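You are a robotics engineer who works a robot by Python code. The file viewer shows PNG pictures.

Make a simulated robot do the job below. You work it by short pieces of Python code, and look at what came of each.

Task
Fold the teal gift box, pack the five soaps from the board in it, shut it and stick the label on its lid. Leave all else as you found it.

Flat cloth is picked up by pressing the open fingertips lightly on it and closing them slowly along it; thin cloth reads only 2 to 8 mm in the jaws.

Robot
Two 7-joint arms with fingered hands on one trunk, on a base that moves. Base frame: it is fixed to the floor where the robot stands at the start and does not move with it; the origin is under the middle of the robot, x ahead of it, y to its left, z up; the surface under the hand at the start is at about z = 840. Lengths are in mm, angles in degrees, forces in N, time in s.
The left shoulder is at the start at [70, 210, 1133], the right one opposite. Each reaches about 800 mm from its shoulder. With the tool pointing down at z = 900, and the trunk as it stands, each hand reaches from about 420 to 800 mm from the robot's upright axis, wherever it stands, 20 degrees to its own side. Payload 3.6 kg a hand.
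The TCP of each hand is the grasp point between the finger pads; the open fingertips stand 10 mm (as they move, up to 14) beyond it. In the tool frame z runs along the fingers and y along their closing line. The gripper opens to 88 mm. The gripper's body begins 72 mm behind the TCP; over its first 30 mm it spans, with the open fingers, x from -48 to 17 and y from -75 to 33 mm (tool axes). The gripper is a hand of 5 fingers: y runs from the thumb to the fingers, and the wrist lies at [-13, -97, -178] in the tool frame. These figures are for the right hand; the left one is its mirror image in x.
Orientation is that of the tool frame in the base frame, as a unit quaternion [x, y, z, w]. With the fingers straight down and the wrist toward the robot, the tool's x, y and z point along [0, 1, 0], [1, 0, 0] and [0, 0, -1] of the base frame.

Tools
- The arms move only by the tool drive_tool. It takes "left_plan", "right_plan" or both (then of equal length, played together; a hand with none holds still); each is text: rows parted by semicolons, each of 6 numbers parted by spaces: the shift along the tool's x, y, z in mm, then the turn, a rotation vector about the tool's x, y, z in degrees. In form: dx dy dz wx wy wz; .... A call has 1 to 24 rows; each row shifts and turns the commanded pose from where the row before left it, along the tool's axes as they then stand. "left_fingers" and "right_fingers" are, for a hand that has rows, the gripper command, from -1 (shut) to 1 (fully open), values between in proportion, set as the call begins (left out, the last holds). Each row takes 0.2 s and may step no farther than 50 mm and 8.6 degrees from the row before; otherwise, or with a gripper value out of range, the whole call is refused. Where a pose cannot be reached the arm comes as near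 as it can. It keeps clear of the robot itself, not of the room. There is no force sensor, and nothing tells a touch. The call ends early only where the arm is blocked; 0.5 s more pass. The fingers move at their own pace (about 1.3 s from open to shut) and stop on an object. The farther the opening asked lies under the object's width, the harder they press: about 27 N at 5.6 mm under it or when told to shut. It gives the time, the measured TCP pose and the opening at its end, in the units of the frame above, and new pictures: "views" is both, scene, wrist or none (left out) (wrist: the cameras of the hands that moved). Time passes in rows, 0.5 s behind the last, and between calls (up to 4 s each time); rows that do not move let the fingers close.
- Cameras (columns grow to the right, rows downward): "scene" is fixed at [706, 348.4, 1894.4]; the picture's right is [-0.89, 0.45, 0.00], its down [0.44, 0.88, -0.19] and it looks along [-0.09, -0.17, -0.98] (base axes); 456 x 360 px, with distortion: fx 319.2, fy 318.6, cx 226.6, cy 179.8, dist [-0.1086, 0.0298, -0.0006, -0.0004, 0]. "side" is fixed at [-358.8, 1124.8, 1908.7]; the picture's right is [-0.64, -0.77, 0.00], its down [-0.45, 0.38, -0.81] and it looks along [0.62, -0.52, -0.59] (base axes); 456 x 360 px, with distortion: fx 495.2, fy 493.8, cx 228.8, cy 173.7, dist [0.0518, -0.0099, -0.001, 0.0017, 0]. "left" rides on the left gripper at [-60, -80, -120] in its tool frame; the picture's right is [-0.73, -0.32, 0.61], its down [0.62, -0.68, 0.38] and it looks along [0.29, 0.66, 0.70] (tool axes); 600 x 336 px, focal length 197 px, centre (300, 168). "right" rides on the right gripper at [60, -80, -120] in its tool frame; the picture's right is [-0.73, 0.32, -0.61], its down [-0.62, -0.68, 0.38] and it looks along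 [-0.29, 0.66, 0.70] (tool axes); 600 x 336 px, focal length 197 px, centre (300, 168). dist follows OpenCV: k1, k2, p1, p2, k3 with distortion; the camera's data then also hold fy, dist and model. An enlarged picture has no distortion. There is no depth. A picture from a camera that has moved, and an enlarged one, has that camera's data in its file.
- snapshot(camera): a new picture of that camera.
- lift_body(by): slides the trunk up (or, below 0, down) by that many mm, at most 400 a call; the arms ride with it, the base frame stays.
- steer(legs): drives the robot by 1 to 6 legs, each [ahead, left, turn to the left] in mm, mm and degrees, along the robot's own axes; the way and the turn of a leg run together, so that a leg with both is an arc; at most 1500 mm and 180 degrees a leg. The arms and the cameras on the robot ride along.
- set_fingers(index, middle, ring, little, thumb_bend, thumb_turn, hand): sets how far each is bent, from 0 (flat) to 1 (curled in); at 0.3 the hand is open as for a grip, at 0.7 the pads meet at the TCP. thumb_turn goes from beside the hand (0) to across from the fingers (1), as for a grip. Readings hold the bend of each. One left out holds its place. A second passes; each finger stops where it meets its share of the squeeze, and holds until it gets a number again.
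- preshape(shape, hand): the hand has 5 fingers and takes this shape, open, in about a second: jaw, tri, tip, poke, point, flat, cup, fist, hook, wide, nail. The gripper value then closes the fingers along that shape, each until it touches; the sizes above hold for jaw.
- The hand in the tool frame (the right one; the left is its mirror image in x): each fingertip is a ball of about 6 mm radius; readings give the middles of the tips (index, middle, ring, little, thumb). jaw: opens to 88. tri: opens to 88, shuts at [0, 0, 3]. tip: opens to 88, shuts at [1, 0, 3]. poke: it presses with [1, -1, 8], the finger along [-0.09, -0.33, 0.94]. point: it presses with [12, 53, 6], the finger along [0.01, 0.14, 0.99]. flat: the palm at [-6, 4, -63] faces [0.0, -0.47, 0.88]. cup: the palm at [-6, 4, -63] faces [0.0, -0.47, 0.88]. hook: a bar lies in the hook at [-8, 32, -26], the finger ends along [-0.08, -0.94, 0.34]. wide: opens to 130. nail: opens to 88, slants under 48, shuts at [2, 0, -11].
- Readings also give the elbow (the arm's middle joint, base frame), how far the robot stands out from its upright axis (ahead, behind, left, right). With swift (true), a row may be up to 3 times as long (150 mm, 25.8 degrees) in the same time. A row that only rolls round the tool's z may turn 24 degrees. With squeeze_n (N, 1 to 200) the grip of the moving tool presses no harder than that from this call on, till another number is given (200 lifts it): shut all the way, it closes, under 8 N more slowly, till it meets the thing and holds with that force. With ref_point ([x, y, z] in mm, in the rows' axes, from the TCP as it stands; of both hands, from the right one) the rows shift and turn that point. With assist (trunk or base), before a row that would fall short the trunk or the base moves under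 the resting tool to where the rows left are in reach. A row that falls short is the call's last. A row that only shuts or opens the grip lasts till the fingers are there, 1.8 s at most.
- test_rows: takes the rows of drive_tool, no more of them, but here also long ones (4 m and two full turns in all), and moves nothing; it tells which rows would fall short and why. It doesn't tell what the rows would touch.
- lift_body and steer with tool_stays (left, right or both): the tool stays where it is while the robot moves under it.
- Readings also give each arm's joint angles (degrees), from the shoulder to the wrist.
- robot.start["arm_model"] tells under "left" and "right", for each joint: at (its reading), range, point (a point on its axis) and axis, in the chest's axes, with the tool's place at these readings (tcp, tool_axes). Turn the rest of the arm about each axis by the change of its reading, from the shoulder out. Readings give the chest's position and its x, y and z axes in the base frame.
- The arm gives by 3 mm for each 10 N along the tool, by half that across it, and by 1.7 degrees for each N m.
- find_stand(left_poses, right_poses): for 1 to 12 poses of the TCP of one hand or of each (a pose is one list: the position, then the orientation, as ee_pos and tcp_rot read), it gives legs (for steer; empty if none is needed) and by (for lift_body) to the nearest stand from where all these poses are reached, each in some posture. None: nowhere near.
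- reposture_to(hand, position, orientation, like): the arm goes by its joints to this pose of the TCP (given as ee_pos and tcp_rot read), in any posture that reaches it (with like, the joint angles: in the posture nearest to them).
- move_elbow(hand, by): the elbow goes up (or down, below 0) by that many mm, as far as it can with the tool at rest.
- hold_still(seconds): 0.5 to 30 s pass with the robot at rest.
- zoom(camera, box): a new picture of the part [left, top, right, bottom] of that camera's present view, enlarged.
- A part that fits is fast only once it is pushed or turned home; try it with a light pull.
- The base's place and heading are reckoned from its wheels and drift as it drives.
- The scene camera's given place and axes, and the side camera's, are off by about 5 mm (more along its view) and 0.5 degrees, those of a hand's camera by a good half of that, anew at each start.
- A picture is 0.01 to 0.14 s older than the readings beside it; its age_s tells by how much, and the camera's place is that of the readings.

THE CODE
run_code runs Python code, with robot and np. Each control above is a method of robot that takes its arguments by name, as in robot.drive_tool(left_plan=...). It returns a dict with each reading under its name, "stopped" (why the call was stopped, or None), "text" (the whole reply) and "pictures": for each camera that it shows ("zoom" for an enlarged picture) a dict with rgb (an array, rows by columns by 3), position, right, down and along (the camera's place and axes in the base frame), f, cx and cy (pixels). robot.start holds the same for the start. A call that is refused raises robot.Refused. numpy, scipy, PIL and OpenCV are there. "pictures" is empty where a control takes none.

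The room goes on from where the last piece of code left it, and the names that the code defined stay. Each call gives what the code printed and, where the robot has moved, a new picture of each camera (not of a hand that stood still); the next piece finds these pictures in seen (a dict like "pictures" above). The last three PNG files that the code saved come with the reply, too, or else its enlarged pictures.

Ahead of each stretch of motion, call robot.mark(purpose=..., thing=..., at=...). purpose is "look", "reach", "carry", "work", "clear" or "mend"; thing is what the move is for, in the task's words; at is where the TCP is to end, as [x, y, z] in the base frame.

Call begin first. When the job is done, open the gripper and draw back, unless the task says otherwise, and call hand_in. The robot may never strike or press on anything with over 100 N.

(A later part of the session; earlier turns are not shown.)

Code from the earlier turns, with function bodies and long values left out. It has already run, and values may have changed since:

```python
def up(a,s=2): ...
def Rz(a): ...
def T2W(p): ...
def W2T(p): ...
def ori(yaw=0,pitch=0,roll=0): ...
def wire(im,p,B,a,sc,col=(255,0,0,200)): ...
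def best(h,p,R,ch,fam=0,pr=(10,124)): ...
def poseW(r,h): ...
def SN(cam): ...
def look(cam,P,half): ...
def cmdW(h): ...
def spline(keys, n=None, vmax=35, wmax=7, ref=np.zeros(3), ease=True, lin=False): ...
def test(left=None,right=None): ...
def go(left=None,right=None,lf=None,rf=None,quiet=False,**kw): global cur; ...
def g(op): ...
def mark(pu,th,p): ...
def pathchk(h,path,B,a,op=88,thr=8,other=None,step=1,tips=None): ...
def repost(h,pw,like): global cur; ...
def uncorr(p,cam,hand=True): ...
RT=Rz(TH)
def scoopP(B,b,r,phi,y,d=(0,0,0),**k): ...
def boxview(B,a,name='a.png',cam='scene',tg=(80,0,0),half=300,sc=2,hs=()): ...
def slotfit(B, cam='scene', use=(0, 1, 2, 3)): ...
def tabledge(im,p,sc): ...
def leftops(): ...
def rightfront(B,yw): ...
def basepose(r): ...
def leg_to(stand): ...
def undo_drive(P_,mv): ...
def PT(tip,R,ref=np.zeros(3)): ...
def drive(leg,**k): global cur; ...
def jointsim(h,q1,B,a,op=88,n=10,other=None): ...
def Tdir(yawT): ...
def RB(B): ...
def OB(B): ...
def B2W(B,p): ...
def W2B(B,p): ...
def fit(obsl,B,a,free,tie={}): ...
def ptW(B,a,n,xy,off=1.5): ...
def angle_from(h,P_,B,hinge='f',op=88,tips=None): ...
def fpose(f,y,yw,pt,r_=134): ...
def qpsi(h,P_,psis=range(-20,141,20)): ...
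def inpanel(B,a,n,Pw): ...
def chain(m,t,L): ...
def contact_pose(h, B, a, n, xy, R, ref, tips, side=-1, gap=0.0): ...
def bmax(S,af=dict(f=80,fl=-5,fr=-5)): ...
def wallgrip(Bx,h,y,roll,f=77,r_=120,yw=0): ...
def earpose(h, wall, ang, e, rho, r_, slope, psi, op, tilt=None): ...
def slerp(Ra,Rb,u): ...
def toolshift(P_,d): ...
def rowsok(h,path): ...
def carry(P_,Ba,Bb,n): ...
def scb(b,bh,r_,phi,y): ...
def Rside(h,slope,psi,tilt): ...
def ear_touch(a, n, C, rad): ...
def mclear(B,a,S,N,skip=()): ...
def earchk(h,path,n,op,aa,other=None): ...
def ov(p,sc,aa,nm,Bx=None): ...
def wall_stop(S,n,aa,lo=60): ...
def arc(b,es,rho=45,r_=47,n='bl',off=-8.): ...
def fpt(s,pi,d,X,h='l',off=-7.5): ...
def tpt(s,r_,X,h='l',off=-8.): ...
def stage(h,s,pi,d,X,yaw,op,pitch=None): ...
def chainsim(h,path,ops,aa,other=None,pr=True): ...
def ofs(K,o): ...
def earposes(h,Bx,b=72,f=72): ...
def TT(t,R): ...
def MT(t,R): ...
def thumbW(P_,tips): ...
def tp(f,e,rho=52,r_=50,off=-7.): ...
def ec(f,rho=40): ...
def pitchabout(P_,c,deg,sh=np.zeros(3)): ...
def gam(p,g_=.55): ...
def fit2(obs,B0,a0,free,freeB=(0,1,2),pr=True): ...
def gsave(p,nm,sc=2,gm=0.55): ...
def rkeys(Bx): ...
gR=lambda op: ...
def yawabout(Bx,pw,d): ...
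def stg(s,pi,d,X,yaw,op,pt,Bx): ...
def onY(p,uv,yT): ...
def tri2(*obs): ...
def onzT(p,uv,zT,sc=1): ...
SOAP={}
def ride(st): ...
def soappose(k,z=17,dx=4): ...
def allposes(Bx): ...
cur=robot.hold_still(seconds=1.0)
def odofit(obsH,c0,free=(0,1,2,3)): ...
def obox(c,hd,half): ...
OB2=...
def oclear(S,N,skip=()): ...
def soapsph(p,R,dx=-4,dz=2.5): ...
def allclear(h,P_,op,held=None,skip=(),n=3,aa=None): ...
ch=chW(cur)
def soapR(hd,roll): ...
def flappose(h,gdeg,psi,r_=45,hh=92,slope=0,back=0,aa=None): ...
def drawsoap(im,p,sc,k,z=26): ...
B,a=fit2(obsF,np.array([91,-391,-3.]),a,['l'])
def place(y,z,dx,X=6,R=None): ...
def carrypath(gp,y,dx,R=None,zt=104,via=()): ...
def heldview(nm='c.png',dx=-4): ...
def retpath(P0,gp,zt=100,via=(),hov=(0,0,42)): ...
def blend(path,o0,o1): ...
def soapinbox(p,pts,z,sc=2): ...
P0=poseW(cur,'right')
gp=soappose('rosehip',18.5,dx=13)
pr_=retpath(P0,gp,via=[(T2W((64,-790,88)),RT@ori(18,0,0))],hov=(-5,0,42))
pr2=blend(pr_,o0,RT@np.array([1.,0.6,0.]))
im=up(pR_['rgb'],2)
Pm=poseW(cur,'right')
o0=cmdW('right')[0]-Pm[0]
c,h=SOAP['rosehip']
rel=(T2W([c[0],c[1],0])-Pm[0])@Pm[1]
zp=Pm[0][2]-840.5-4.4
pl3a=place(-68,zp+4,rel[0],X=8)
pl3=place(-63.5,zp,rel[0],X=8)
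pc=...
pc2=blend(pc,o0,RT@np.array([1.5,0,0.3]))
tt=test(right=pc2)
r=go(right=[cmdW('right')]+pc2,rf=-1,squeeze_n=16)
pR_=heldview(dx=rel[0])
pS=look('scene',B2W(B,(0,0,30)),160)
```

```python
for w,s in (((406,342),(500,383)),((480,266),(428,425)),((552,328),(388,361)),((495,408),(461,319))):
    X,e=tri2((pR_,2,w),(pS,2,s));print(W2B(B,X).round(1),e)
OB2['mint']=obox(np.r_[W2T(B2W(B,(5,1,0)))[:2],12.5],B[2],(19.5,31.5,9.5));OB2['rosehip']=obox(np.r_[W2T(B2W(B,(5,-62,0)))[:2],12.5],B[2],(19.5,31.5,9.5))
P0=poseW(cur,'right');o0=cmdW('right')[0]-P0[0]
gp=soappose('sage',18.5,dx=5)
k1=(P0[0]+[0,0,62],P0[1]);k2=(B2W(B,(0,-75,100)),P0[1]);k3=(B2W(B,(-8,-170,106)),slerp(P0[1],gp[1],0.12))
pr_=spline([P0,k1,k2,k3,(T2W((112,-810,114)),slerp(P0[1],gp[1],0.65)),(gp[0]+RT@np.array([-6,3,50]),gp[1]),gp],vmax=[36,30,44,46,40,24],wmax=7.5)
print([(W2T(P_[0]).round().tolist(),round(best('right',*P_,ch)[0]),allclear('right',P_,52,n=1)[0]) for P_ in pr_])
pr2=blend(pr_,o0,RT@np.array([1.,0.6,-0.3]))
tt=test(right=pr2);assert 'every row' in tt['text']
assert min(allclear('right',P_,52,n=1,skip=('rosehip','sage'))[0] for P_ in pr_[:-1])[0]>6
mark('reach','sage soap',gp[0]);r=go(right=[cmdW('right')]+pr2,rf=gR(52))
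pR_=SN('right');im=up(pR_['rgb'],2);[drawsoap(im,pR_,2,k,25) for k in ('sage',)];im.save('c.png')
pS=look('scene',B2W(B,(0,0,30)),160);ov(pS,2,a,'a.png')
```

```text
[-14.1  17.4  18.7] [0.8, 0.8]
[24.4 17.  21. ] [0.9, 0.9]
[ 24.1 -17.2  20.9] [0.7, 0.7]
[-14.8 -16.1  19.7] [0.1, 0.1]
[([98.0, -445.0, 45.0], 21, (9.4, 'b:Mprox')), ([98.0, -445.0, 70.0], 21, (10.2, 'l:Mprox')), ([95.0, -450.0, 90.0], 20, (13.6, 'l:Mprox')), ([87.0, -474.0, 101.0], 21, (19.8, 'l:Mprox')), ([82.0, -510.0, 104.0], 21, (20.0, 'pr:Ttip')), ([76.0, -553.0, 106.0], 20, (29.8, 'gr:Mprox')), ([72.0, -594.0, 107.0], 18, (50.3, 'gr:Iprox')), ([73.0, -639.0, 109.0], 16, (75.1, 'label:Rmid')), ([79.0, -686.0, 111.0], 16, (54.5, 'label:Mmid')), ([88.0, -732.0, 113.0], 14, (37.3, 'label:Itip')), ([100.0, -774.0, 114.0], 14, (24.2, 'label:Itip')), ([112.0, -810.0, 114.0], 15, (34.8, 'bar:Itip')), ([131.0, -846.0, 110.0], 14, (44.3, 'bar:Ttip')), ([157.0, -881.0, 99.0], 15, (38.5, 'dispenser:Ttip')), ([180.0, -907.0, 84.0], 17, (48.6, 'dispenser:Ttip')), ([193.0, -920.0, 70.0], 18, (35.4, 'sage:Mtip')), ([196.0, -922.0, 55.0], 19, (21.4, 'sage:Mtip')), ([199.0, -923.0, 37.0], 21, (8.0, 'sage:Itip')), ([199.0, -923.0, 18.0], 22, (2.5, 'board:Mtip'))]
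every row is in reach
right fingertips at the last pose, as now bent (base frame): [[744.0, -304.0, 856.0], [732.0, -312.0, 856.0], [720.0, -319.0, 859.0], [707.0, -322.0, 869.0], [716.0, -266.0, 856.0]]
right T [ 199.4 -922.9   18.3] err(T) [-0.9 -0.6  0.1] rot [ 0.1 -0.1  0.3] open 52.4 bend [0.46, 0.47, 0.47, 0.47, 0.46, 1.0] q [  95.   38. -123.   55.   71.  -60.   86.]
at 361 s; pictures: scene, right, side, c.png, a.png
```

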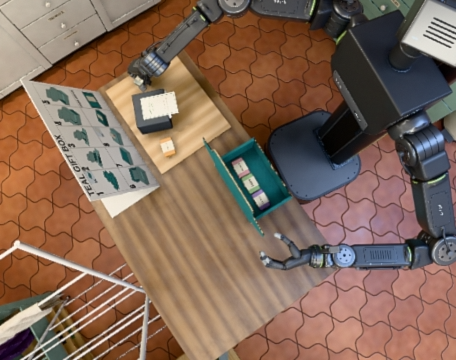

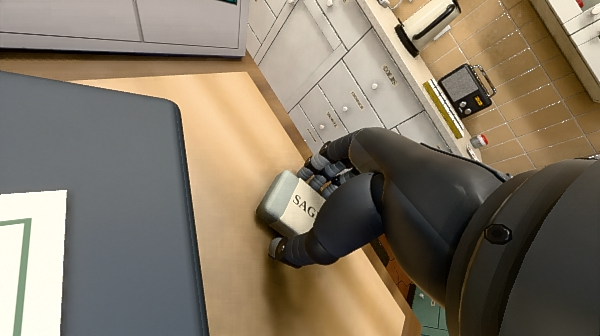

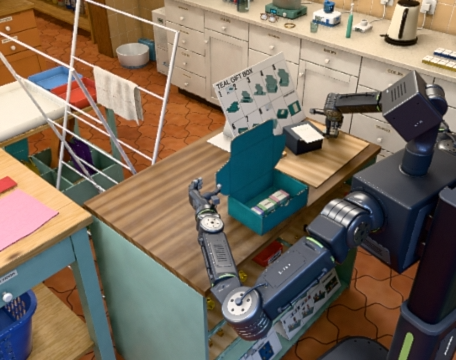

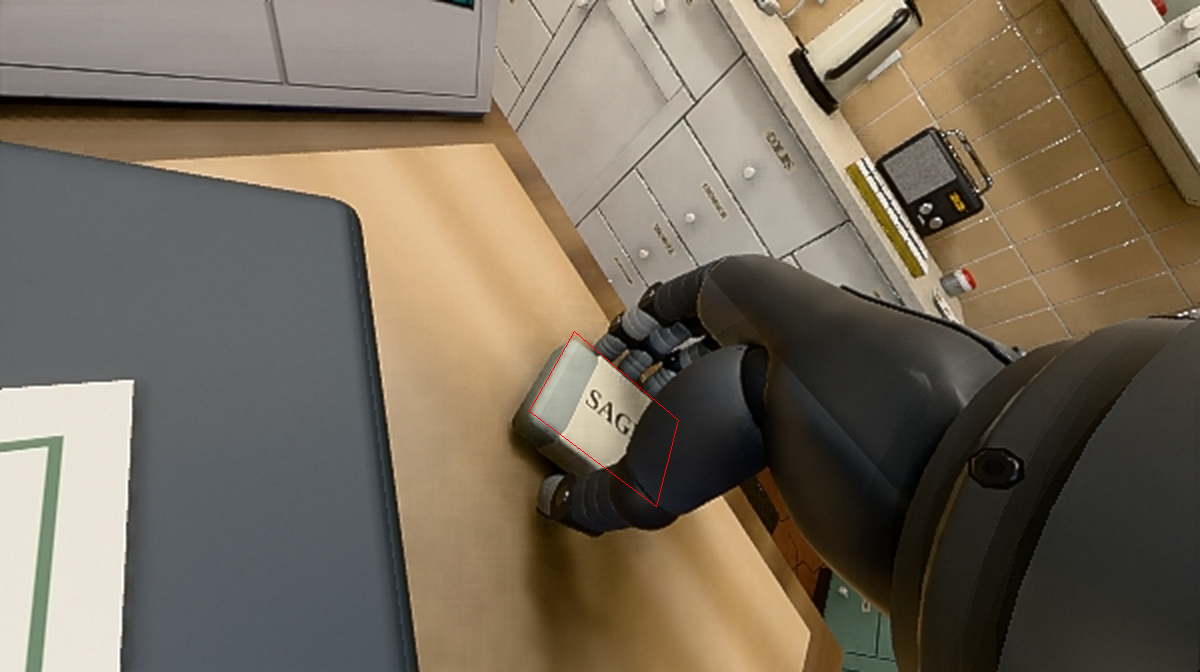

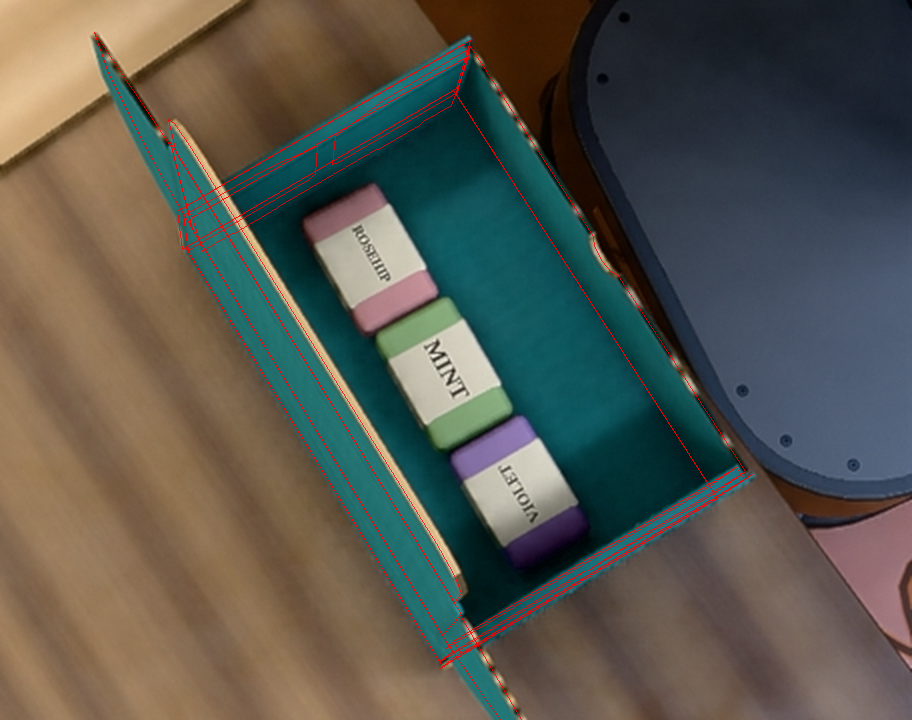

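```python
import inspect
p=heldview('c.png',dx=-5)
ps=SN('scene');up(ps['rgb'],2).save('a.png')
pl=look('scene',B2W(B,(0,0,40)),260) if False else None
print(cmdW('right')[0],poseW(cur,'right')[0]);print([k for k in cur.keys()])
print(W2T(poseW(cur,'right')[0]))
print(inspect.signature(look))
```

```text
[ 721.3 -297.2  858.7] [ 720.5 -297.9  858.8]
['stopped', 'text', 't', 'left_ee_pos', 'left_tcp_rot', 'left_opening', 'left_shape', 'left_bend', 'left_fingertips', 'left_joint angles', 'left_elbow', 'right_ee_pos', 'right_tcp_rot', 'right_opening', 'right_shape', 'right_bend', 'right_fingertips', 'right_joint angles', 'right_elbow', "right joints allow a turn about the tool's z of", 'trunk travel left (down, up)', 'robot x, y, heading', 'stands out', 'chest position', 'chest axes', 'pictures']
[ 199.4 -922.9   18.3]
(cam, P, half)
at 361 s; pictures: c.png, a.png
```

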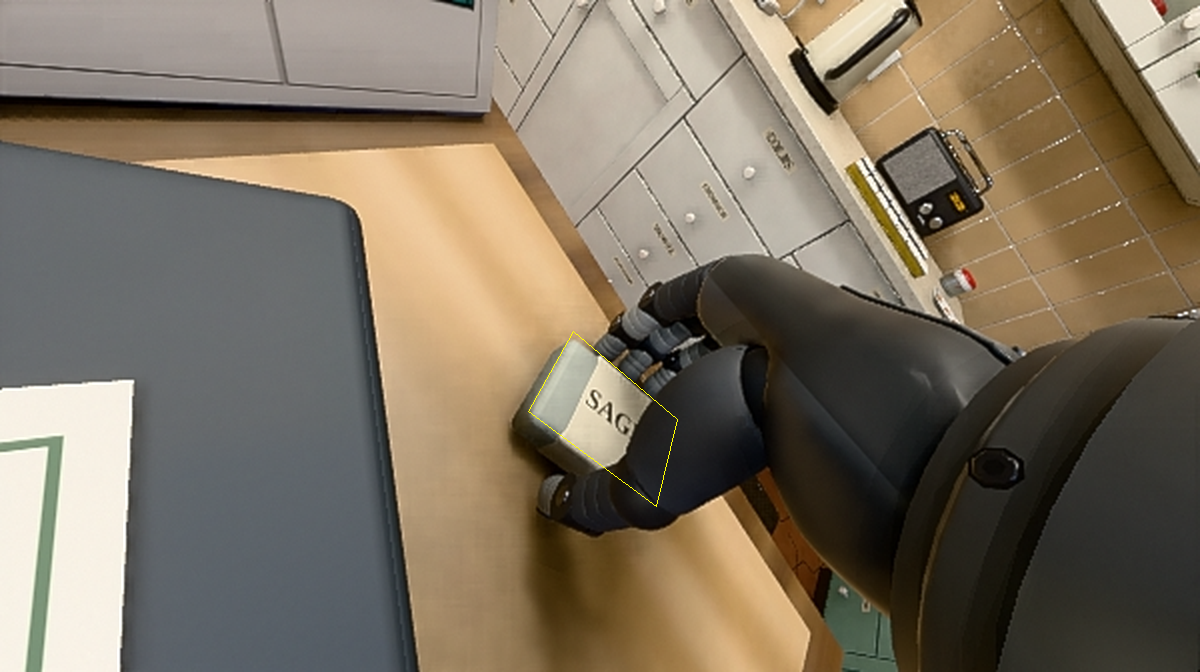

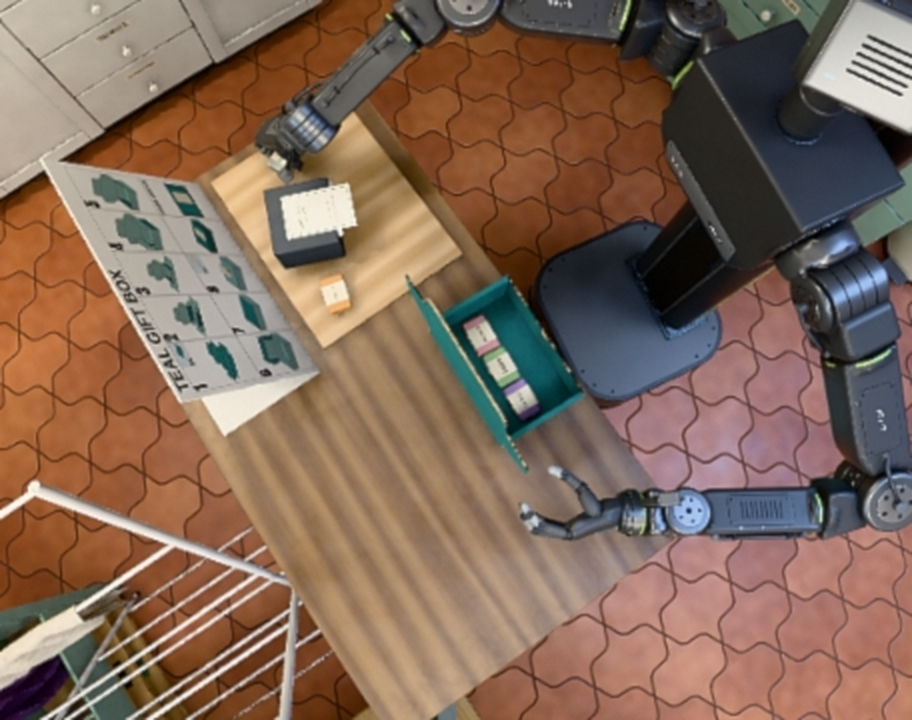

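```python
Pm=poseW(cur,'right');o0=cmdW('right')[0]-Pm[0]
pl_=place(33,32.5,-5,X=8)
R0=Pm[1];R1=pl_[1]
keys=[Pm,(Pm[0]+RT@np.array([-6,0,40.]),R0),(T2W((150,-880,98)),slerp(R0,R1,0.12)),(T2W((112,-810,114)),slerp(R0,R1,0.35)),(T2W((85,-680,112)),slerp(R0,R1,0.75)),(B2W(B,(-10,-165,106)),R1),(B2W(B,(-4,-40,105)),R1),(B2W(B,(3,32,88)),R1),(pl_[0]+[0,0,28],R1),pl_]
path=spline(keys,vmax=42,wmax=7.5)
print(len(path))
for P_ in path: print(W2T(P_[0]).round(0),[(round(c[0]),)+tuple(c[1:]) for c in allclear('right',P_,38,-5,skip=('sage',))])
print(test(right=[cmdW('right')]+blend(path,o0,o0)))
```

```text
18
[ 195. -923.   51.] [(32, 'board:soap'), (39, 'table:soap'), (57, 'dispenser:soap')]
[ 182. -915.   75.] [(54, 'dispenser:soap'), (56, 'board:soap'), (63, 'table:soap')]
[ 156. -888.   94.] [(40, 'dispenser:soap'), (54, 'bar:soap'), (60, 'label:soap')]
[ 135. -858.  106.] [(28, 'dispenser:soap'), (33, 'bar:soap'), (44, 'label:soap')]
[ 116. -821.  114.] [(26, 'bar:soap'), (27, 'label:soap'), (30, 'dispenser:soap')]
[ 104. -783.  114.] [(23, 'label:soap'), (34, 'bar:Itip'), (45, 'dispenser:Itip')]
[  95. -743.  113.] [(35, 'label:Mmid'), (49, 'bar:Mmid'), (60, 'dispenser:Mmid')]
[  88. -702.  113.] [(48, 'label:Mmid'), (65, 'bar:Mmid'), (77, 'dispenser:Mmid')]
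[  82. -659.  111.] [(65, 'label:Rmid'), (83, 'bar:Mmid'), (92, 'board:soap')]
[  75. -615.  109.] [(61, 'gr:Iprox'), (85, 'pr:soap'), (85, 'sr:soap')]
[  72. -570.  106.] [(39, 'gr:Mprox'), (45, 'pr:soap'), (45, 'sr:soap')]
[  76. -527.  106.] [(19, 'pr:soap'), (19, 'sr:soap'), (20, 'ir:soap')]
[  80. -485.  105.] [(19, 'pr:soap'), (19, 'sr:soap'), (20, 'ir:soap')]
[  85. -444.  105.] [(28, 'l:Mprox'), (31, 'ir:soap'), (31, 'pr:soap')]
[  91. -402.  102.] [(24, 'l:Mprox'), (44, 'b:Mmid'), (46, 'f:Ttip')]
[  97. -366.   92.] [(20, 'l:Mprox'), (35, 'b:Mmid'), (45, 'f:Ttip')]
[ 103. -356.   64.] [(14, 'l:Mprox'), (18, 'b:Mprox'), (30, 'mint:soap')]
[ 103. -356.   33.] [(-2, 'mint:soap'), (-2, 'violet:soap'), (13, 'b:Mprox')]
every row is in reach
right fingertips at the last pose, as now bent (base frame): [[582.0, 265.0, 870.0], [583.0, 251.0, 870.0], [584.0, 237.0, 873.0], [587.0, 225.0, 883.0], [517.0, 254.0, 870.0]]
{'stopped': None, 'text': 'every row is in reach\nright fingertips at the last pose, as now bent (base frame): [[582.0, 265.0, 870.0], [583.0, 251.0, 870.0], [584.0, 237.0, 873.0], [587.0, 225.0, 883.0], [517.0, 254.0, 870.0]]', 'every row is in reach': '', 'right fingertips at the last pose, as now bent (base frame)': [[582.0, 265.0, 870.0], [583.0, 251.0, 870.0], [584.0, 237.0, 873.0], [587.0, 225.0, 883.0], [517.0, 254.0, 870.0]], 'pictures': {}}
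at 361 s; pictures: scene, side
```

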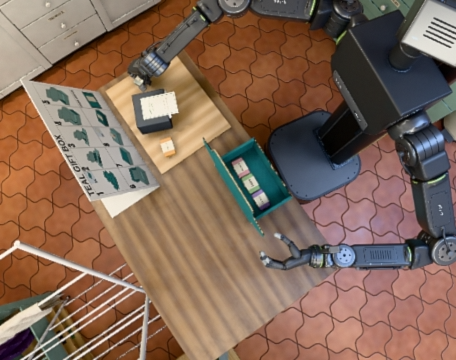

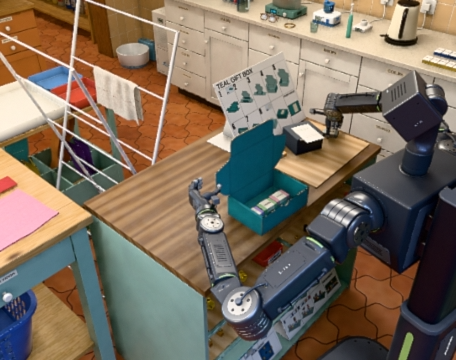

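```python
mark('carry','sage soap',pl_[0])
r=go(right=[cmdW('right')]+blend(path,o0,o0),rf=-1,squeeze_n=16)
print(W2B(B,poseW(cur,'right')[0]))
p=heldview('c.png',dx=-5)
pz=look('scene',B2W(B,(0,0,40)),200);up(pz['rgb'],2).save('a.png')
```

```text
right T [ 100.8 -355.3   33.1] err(T) [-2.8  0.4  0.6] rot [ 0.  -0.2 -0. ] open 29.9 bend [0.56, 0.56, 0.56, 0.61, 0.58, 1.0] q [  98.   -2. -112.   97.   56.  -71.  104.]
[ 6.  38.8 33.1]
at 367 s; pictures: scene, right, side, c.png, a.png
```

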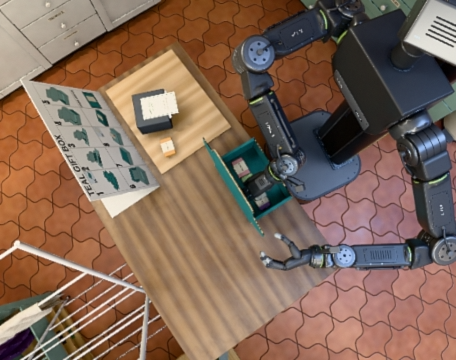

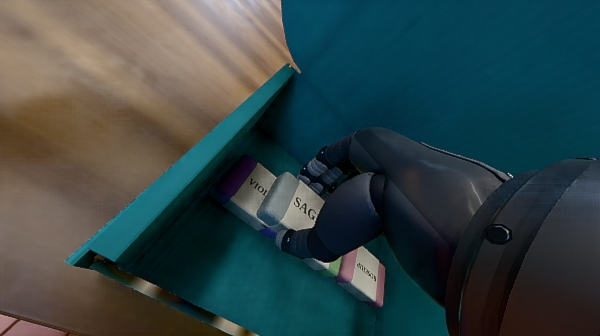

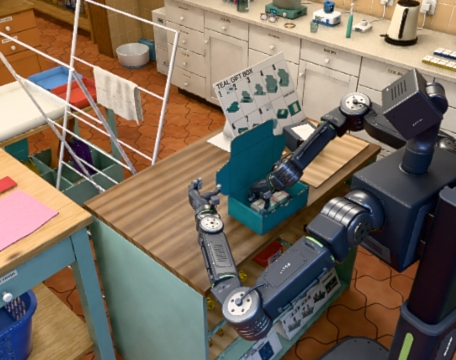

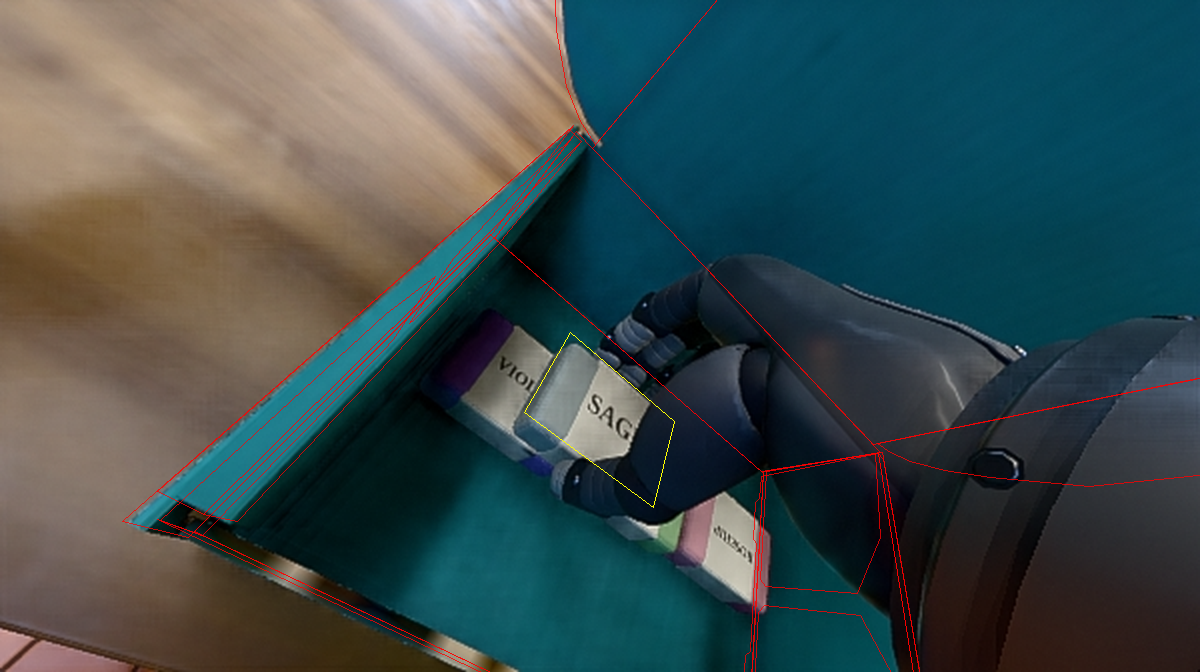

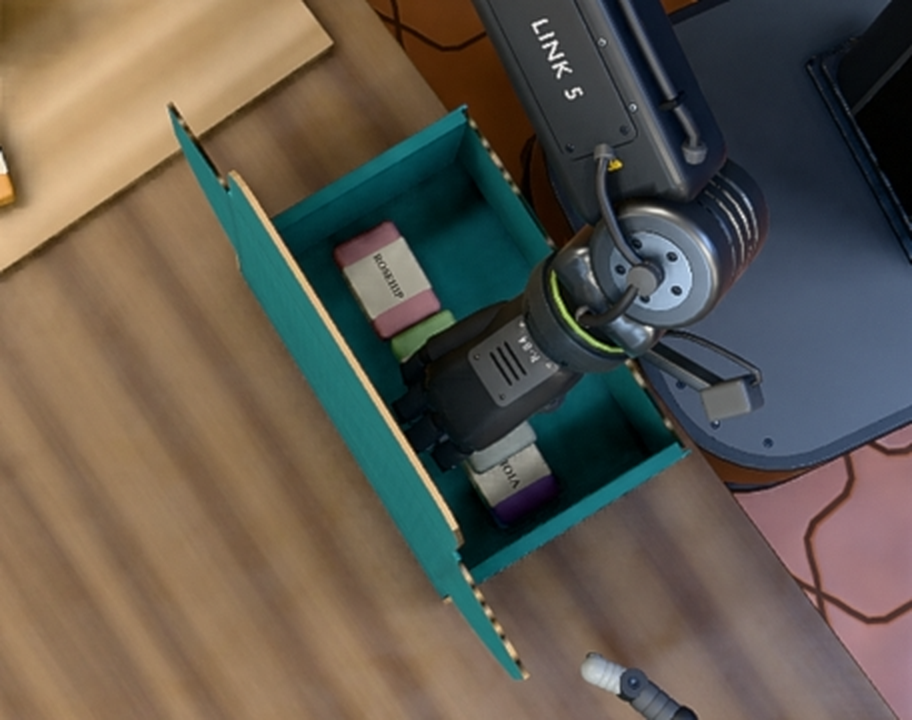

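```python
OB2['sage']=(W2T(B2W(B,(6,33.5,30))),Rz(B[2]),np.array([19.5,31.5,9.5]))
Pm=poseW(cur,'right');o0=cmdW('right')[0]-Pm[0]
cx,cy=SOAP['marigold'][0]
for hd,roll in ((-6,10),(-10,10),(-15,10),(-15,0),(-8,5),(-15,5),(-15,15)):
    gp=PT((cx,cy,20.5),soapR(hd,roll),np.array([-2,0,0.]))
    print(hd,roll,W2T(gp[0]).round(0),[(round(c[0]),)+tuple(c[1:]) for c in allclear('right',gp,56,None,skip=('marigold',),n=5)], best('right',gp[0],gp[1],ch)[0] if True else '')
pz=look('scene',T2W((cx,cy,20)),130);im=up(pz['rgb'],2);drawsoap(im,pz,2,'marigold');wire(im,pz,B,a,2);im.save('a.png')
```

```text
-6 10 [ 257. -653.   21.] [(3, 'board:Mtip'), (10, 'table:Mtip'), (12, 'dispenser:palm'), (24, 'gr:cam'), (25, 'bar:ring')] 40.26494318887015
-10 10 [ 257. -653.   21.] [(3, 'board:Mtip'), (10, 'table:Mtip'), (10, 'dispenser:palm'), (20, 'gr:cam'), (26, 'bar:palm')] 40.1470639848215
-15 10 [ 257. -653.   21.] [(3, 'board:Mtip'), (9, 'dispenser:palm'), (10, 'table:Mtip'), (17, 'gr:cam'), (26, 'bar:palm')] 37.670638241791835
-15 0 [ 257. -653.   20.] [(4, 'board:Mtip'), (10, 'gr:cam'), (12, 'table:Mtip'), (22, 'dispenser:palm'), (41, 'label:palm')] 31.56347647789393
-8 5 [ 257. -653.   21.] [(4, 'board:Mtip'), (11, 'table:Mtip'), (12, 'gr:cam'), (18, 'dispenser:palm'), (34, 'bar:palm')] 37.2599741731955
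-15 5 [ 257. -653.   21.] [(4, 'board:Mtip'), (11, 'table:Mtip'), (12, 'gr:cam'), (16, 'dispenser:palm'), (34, 'bar:palm')] 35.28122814371821
-15 15 [ 257. -653.   21.] [(2, 'board:Rtip'), (3, 'dispenser:palm'), (9, 'table:Rtip'), (18, 'bar:palm'), (21, 'label:palm')] 40.0573539250106
at 367 s; pictures: a.png
```

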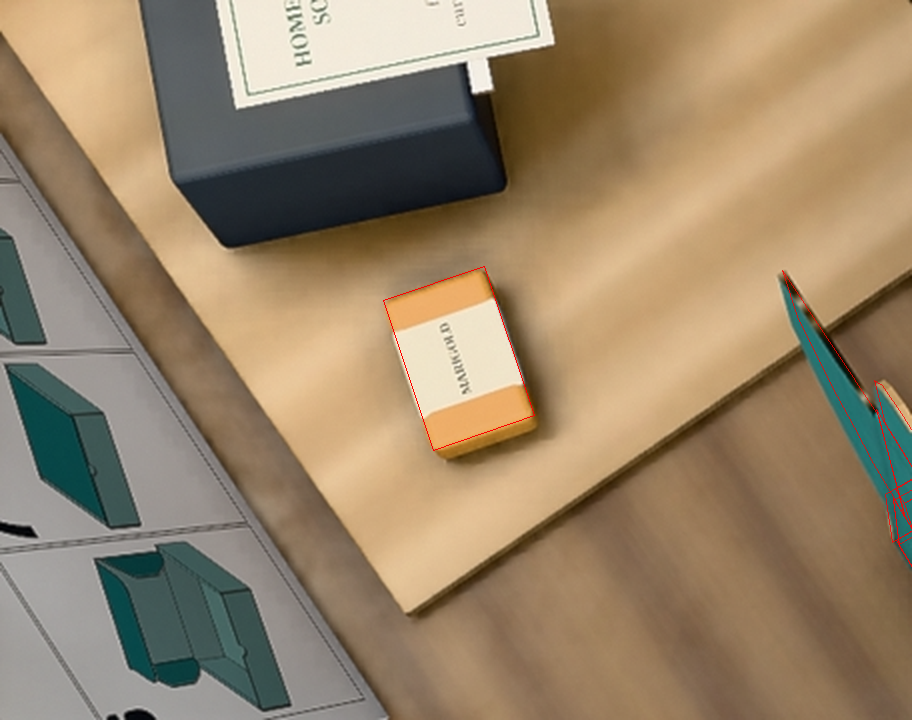

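```python
gp=PT((cx,cy,20.5),soapR(-8,8),np.array([-2,0,0.]))
R0=Pm[1];R1=gp[1]
keys=[Pm,(Pm[0]+[0,0,30],R0),(B2W(B,(0,25,92)),R0),(B2W(B,(-6,-50,102)),R0),(B2W(B,(-10,-165,104)),slerp(R0,R1,0.6)),(T2W((105,-648,108)),R1),(T2W((180,-662,108)),R1),(T2W((245,-657,88)),R1),(gp[0]+[0,0,28],R1),gp]
path=spline(keys,vmax=42,wmax=7.5)
print(len(path))
for P_ in path: print(W2T(P_[0]).round(0),[(round(c[0]),)+tuple(c[1:]) for c in allclear('right',P_,56,None,skip=('marigold',))])
rr=test(right=[cmdW('right')]+blend(path,o0,np.zeros(3)))
```

```text
16
[ 101. -355.   61.] [(11, 'l:Mprox'), (14, 'b:Mmid'), (18, 'sage:Mtip')]
[  94. -367.   91.] [(18, 'l:Mprox'), (31, 'b:Mmid'), (34, 'f:Ttip')]
[  91. -393.   98.] [(20, 'l:Mprox'), (37, 'f:Ttip'), (37, 'b:Mmid')]
[  85. -432.  102.] [(24, 'l:Mprox'), (35, 'f:Ttip'), (42, 'b:Mmid')]
[  80. -469.  103.] [(23, 'ir:Rtip'), (23, 'pr:Rtip'), (25, 'sr:Rtip')]
[  76. -508.  103.] [(19, 'pr:Ttip'), (19, 'sr:Ttip'), (20, 'ir:Ttip')]
[  74. -547.  104.] [(30, 'gr:Mprox'), (39, 'pr:Itip'), (39, 'sr:Itip')]
[  75. -589.  105.] [(43, 'gr:Iprox'), (77, 'pr:Ttip'), (77, 'sr:Ttip')]
[  89. -632.  107.] [(65, 'label:Rmid'), (69, 'gr:Iprox'), (79, 'bar:Rmid')]
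[ 113. -650.  108.] [(41, 'label:Rtip'), (52, 'bar:Rmid'), (63, 'dispenser:Rmid')]
[ 151. -658.  108.] [(29, 'bar:Rtip'), (31, 'label:Ltip'), (34, 'dispenser:Rtip')]
[ 190. -663.  107.] [(26, 'dispenser:Rtip'), (33, 'bar:Rtip'), (36, 'label:Ltip')]
[ 229. -660.   98.] [(30, 'dispenser:Ltip'), (41, 'gr:cam'), (43, 'label:Ltip')]
[ 249. -656.   81.] [(26, 'gr:cam'), (31, 'dispenser:Ltip'), (50, 'label:Ltip')]
[ 257. -653.   49.] [(17, 'gr:cam'), (28, 'dispenser:Lprox'), (32, 'board:Mtip')]
[ 257. -653.   21.] [(4, 'board:Mtip'), (11, 'table:Mtip'), (14, 'dispenser:palm')]
every row is in reach
right fingertips at the last pose, as now bent (base frame): [[766.0, -8.0, 858.0], [767.0, -22.0, 856.0], [767.0, -37.0, 857.0], [763.0, -51.0, 867.0], [720.0, -16.0, 858.0]]
at 367 s; pictures: scene, side
```

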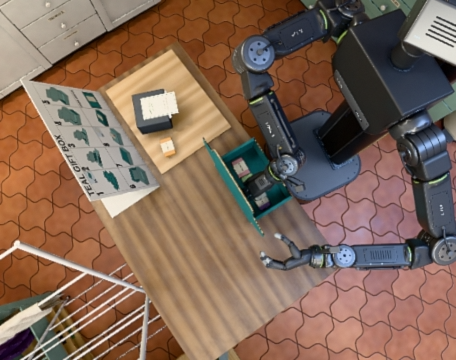

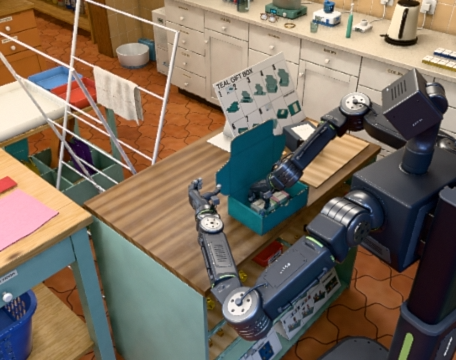

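```python
gp=PT((cx,cy,20.5),soapR(-6,10),np.array([-2,0,0.]))
R0=Pm[1];R1=gp[1]
keys=[Pm,(Pm[0]+[0,0,30],R0),(B2W(B,(0,25,92)),R0),(B2W(B,(-6,-50,102)),R0),(B2W(B,(-10,-165,104)),slerp(R0,R1,0.6)),(T2W((105,-648,108)),R1),(T2W((180,-662,108)),R1),(T2W((245,-657,88)),R1),(gp[0]+[0,0,28],R1),gp]
path=spline(keys,vmax=42,wmax=7.5)
print(min((allclear('right',P_,54,None,skip=('marigold','board','table'))[0] for P_ in path[2:])))
mark('reach','marigold soap',gp[0])
r=go(right=[cmdW('right')]+blend(path,o0,np.zeros(3)),rf=gR(54))
p=heldview('c.png',dx=-2)
pz=look('scene',T2W((160,-520,40)),280);up(pz['rgb'],2).save('a.png')
```

```text
(3.3, 'board:Mtip')
right T [ 255.5 -653.3   20.5] err(T) [-1.2 -0.7 -0.4] rot [-0.1  0.1 -0.1] open 55.1 bend [0.45, 0.45, 0.46, 0.46, 0.44, 0.99] q [  93.   30. -116.   70.   78.  -34.   52.]
at 372 s; pictures: scene, right, side, c.png, a.png
```

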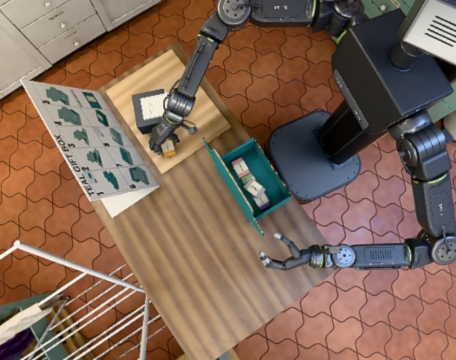

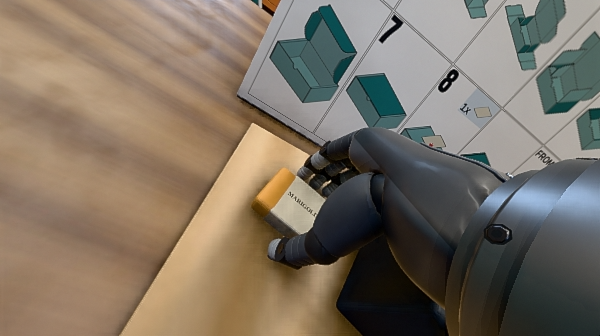

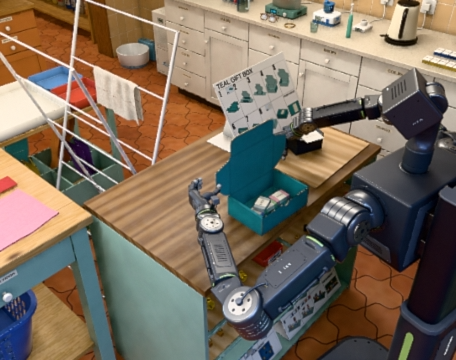

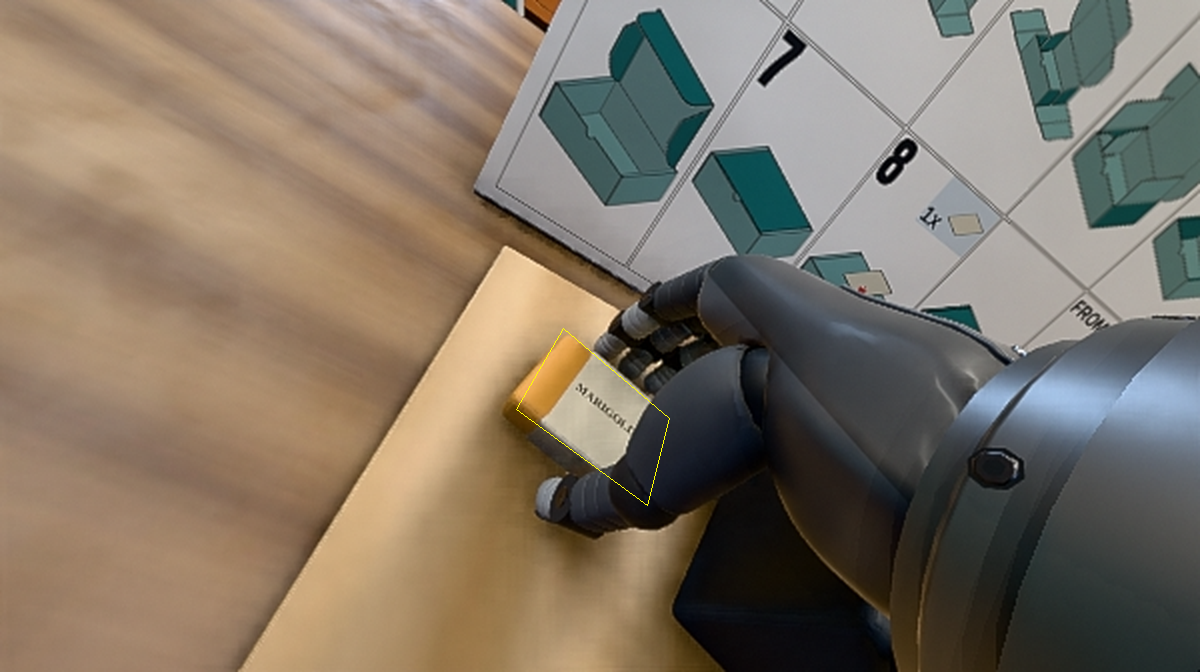

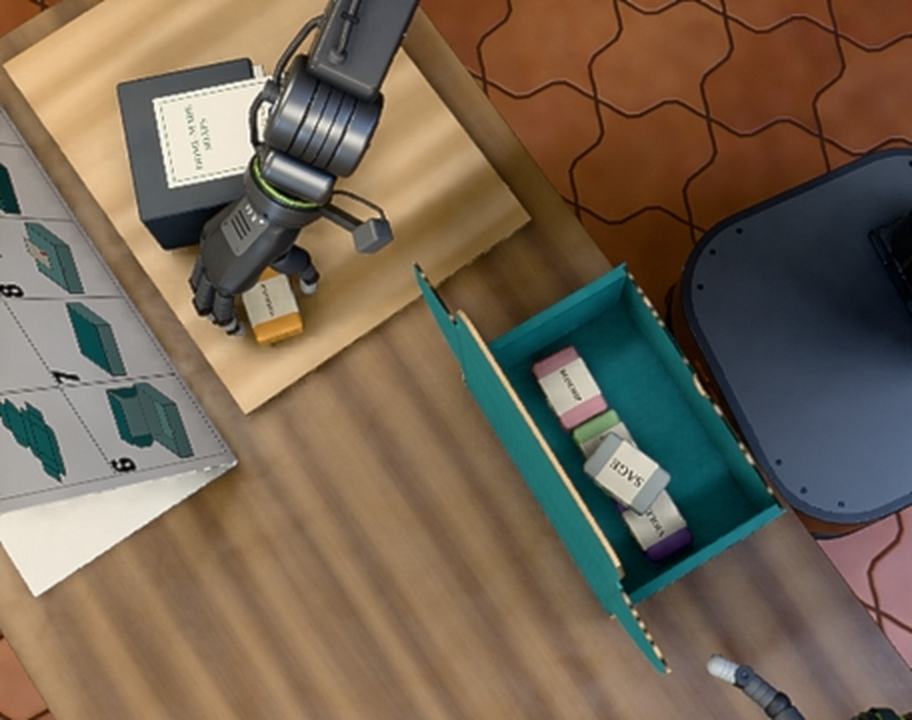

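```python
pz=look('scene',B2W(B,(0,0,30)),120);im=up(pz['rgb'],2);wire(im,pz,B,a,2);im.save('a.png')
pz2=look('side',B2W(B,(0,0,30)),130);im=up(pz2['rgb'],2);im.save('b.png')
```

```text
at 372 s; pictures: a.png, b.png
```

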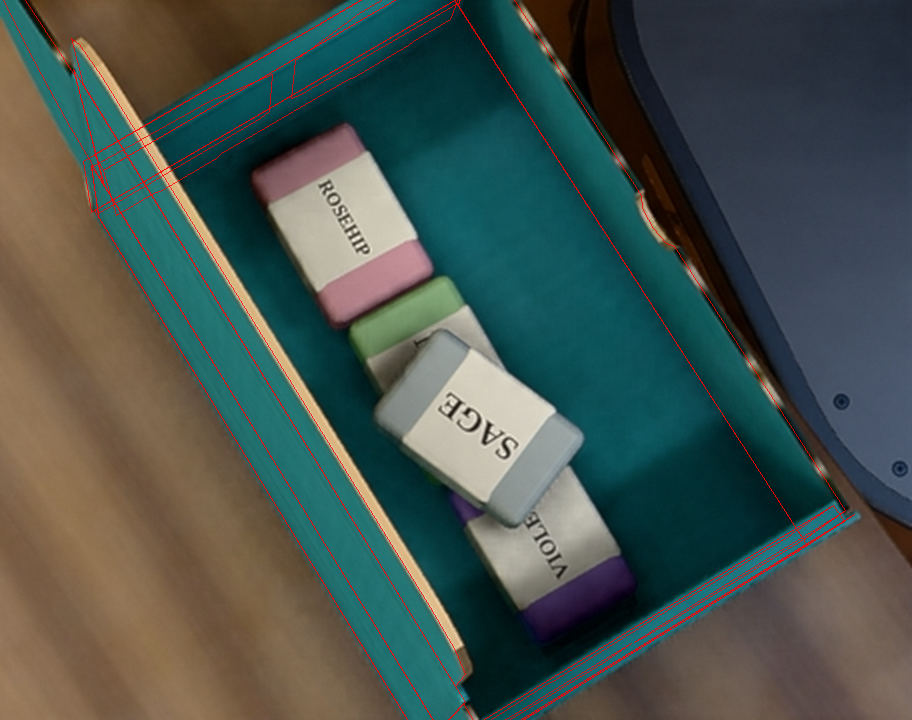

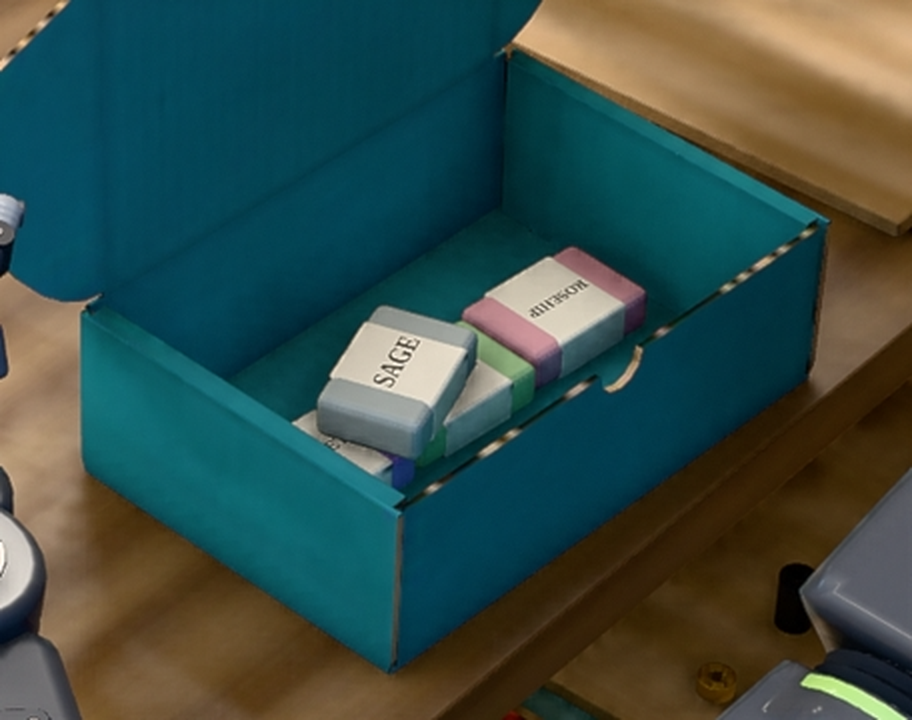

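```python
Q=soapinbox(pz,[(441,324),(588,433),(518,530),(371,412)],38.5);print(Q.round(1),Q.mean(0))
Q2=soapinbox(pz,[(349,120),(436,272),(337,330),(250,175)],20.5);print(Q2.round(1),Q2.mean(0))
d=(Q[1]+Q[2]-Q[0]-Q[3]);hd=np.degrees(np.arctan2(d[1],d[0]))-90;print(hd)
OB2['sage']=(W2T(B2W(B,(Q.mean(0)[0],Q.mean(0)[1],30))),Rz(B[2]+hd),np.array([19.5,31.5,9.5]))
Pm=poseW(cur,'right');o0=cmdW('right')[0]-Pm[0]
pl_=place(-42,34.7,-2,X=7.5,R=soapR(0,10))
R0=Pm[1];R1=pl_[1]
keys=[Pm,(Pm[0]+[0,0,30],R0),(T2W((244,-657,88)),R0),(T2W((180,-660,112)),R0),(T2W((103,-648,112)),R0),(B2W(B,(-10,-165,108)),R1),(B2W(B,(-4,-75,104)),R1),(B2W(B,(3,-42,88)),R1),(pl_[0]+[0,0,28],R1),pl_]
path=spline(keys,vmax=42,wmax=7.5)
print(len(path))
for P_ in path: print(W2T(P_[0]).round(0),[(round(c[0]),)+tuple(c[1:]) for c in allclear('right',P_,38,-2,skip=('marigold',))])
print(allclear('right',pl_,54,None,n=6))
rr=test(right=[cmdW('right')]+blend(path,o0,o0))
```

```text
[[ -1.5 -12.2  38.5]
 [-23.7  44.4  38.5]
 [ 13.5  59.8  38.5]
 [ 34.2   1.1  38.5]] [ 5.7 23.3 38.5]
[[-15.4 -91.7  20.5]
 [-12.7 -30.8  20.5]
 [ 26.8 -31.   20.5]
 [ 23.9 -92.7  20.5]] [  5.6 -61.5  20.5]
20.441765628117395
14
[ 256. -653.   49.] [(23, 'gr:cam'), (25, 'dispenser:Lprox'), (26, 'board:soap')]
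[ 248. -656.   81.] [(28, 'dispenser:soap'), (33, 'gr:cam'), (42, 'bar:soap')]
[ 227. -660.  100.] [(20, 'dispenser:soap'), (28, 'bar:soap'), (38, 'label:soap')]
[ 188. -661.  112.] [(25, 'dispenser:soap'), (25, 'bar:soap'), (28, 'label:soap')]
[ 148. -655.  112.] [(32, 'label:soap'), (37, 'bar:Rtip'), (43, 'dispenser:Rmid')]
[ 109. -649.  112.] [(48, 'label:Rmid'), (61, 'bar:Rmid'), (70, 'gr:soap')]
[  87. -631.  111.] [(70, 'gr:Iprox'), (72, 'label:Lmid'), (87, 'bar:Rmid')]
[  74. -586.  109.] [(46, 'gr:Iprox'), (59, 'pr:soap'), (59, 'sr:soap')]
[  74. -545.  107.] [(28, 'pr:soap'), (28, 'sr:soap'), (32, 'ir:soap')]
[  79. -507.  106.] [(19, 'pr:soap'), (19, 'sr:soap'), (20, 'ir:soap')]
[  84. -471.  104.] [(14, 'ir:soap'), (14, 'pr:soap'), (16, 'sr:soap')]
[  92. -438.   92.] [(21, 'l:Mprox'), (28, 'ir:Ltip'), (28, 'pr:Ltip')]
[  98. -434.   63.] [(14, 'l:Mprox'), (16, 'sage:soap'), (17, 'b:Mprox')]
[  98. -434.   35.] [(-3, 'rosehip:soap'), (-2, 'sage:soap'), (5, 'mint:soap')]
[(9.0, 'rosehip:Ttip'), (9.6, 'b:Mprox'), (11.5, 'mint:Ttip'), (12.2, 'ir:Lprox'), (12.2, 'pr:Lprox'), (14.3, 'l:Mprox')]
every row is in reach
right fingertips at the last pose, as now bent (base frame): [[589.0, 188.0, 873.0], [590.0, 175.0, 871.0], [592.0, 160.0, 872.0], [595.0, 146.0, 881.0], [523.0, 177.0, 873.0]]
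at 372 s; pictures: scene, side
```

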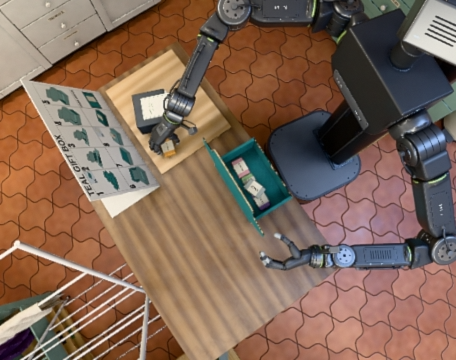

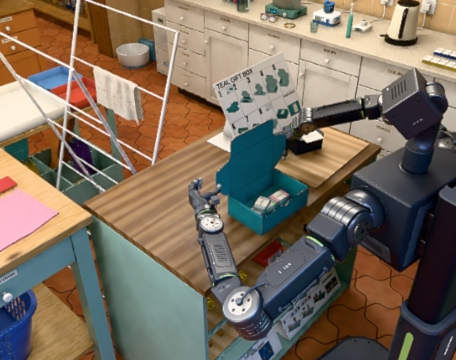

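```python
pl_=place(-47,34.7,-2,X=7.5,R=soapR(0,8))
R0=Pm[1];R1=pl_[1]
keys=[Pm,(Pm[0]+[0,0,30],R0),(T2W((244,-657,88)),R0),(T2W((180,-660,112)),R0),(T2W((103,-648,112)),R0),(B2W(B,(-10,-165,110)),R1),(B2W(B,(-4,-78,106)),R1),(B2W(B,(3,-45,88)),R1),(pl_[0]+[0,0,24],R1)]
path=spline(keys,vmax=42,wmax=7.5)
for P_ in path[-5:]+[pl_]: print(W2T(P_[0]).round(0),[(round(c[0]),)+tuple(c[1:]) for c in allclear('right',P_,38,-2,skip=('marigold',),n=5)])
mark('carry','marigold soap',pl_[0])
r=go(right=[cmdW('right')]+blend(path,o0,o0),rf=-1,squeeze_n=16)
print(W2B(B,poseW(cur,'right')[0]))
p=heldview('c.png',dx=-2)
pz=look('side',B2W(B,(0,0,40)),150);up(pz['rgb'],2).save('a.png')
```

```text
[  74. -550.  110.] [(32, 'pr:soap'), (32, 'sr:soap'), (34, 'gr:Mprox'), (36, 'ir:soap'), (40, 'fr:soap')]
[  79. -508.  108.] [(21, 'pr:soap'), (21, 'sr:soap'), (23, 'ir:soap'), (29, 'fr:soap'), (30, 'gr:Mprox')]
[  84. -471.  106.] [(16, 'ir:soap'), (16, 'pr:soap'), (18, 'sr:soap'), (26, 'fr:soap'), (27, 'l:Mprox')]
[  93. -439.   89.] [(20, 'l:Mprox'), (27, 'ir:Ltip'), (27, 'pr:Ltip'), (31, 'sr:Ltip'), (33, 'b:Mmid')]
[  97. -439.   59.] [(14, 'sage:soap'), (14, 'l:Mprox'), (15, 'ir:Lmid'), (15, 'pr:Lmid'), (15, 'b:Mprox')]
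[  97. -439.   35.] [(-2, 'rosehip:soap'), (2, 'sage:soap'), (4, 'mint:soap'), (9, 'ir:Lprox'), (9, 'pr:Lprox')]
right T [  95.4 -439.1   59.6] err(T) [-3.3 -0.6  0.2] rot [-0.1  0.2 -0.2] open 30.0 bend [0.55, 0.56, 0.59, 0.61, 0.55, 1.0] q [ 103.   18. -114.  112.   53.  -62.  105.]
[  5.5 -45.1  59.6]
at 375 s; pictures: scene, right, side, c.png, a.png
```

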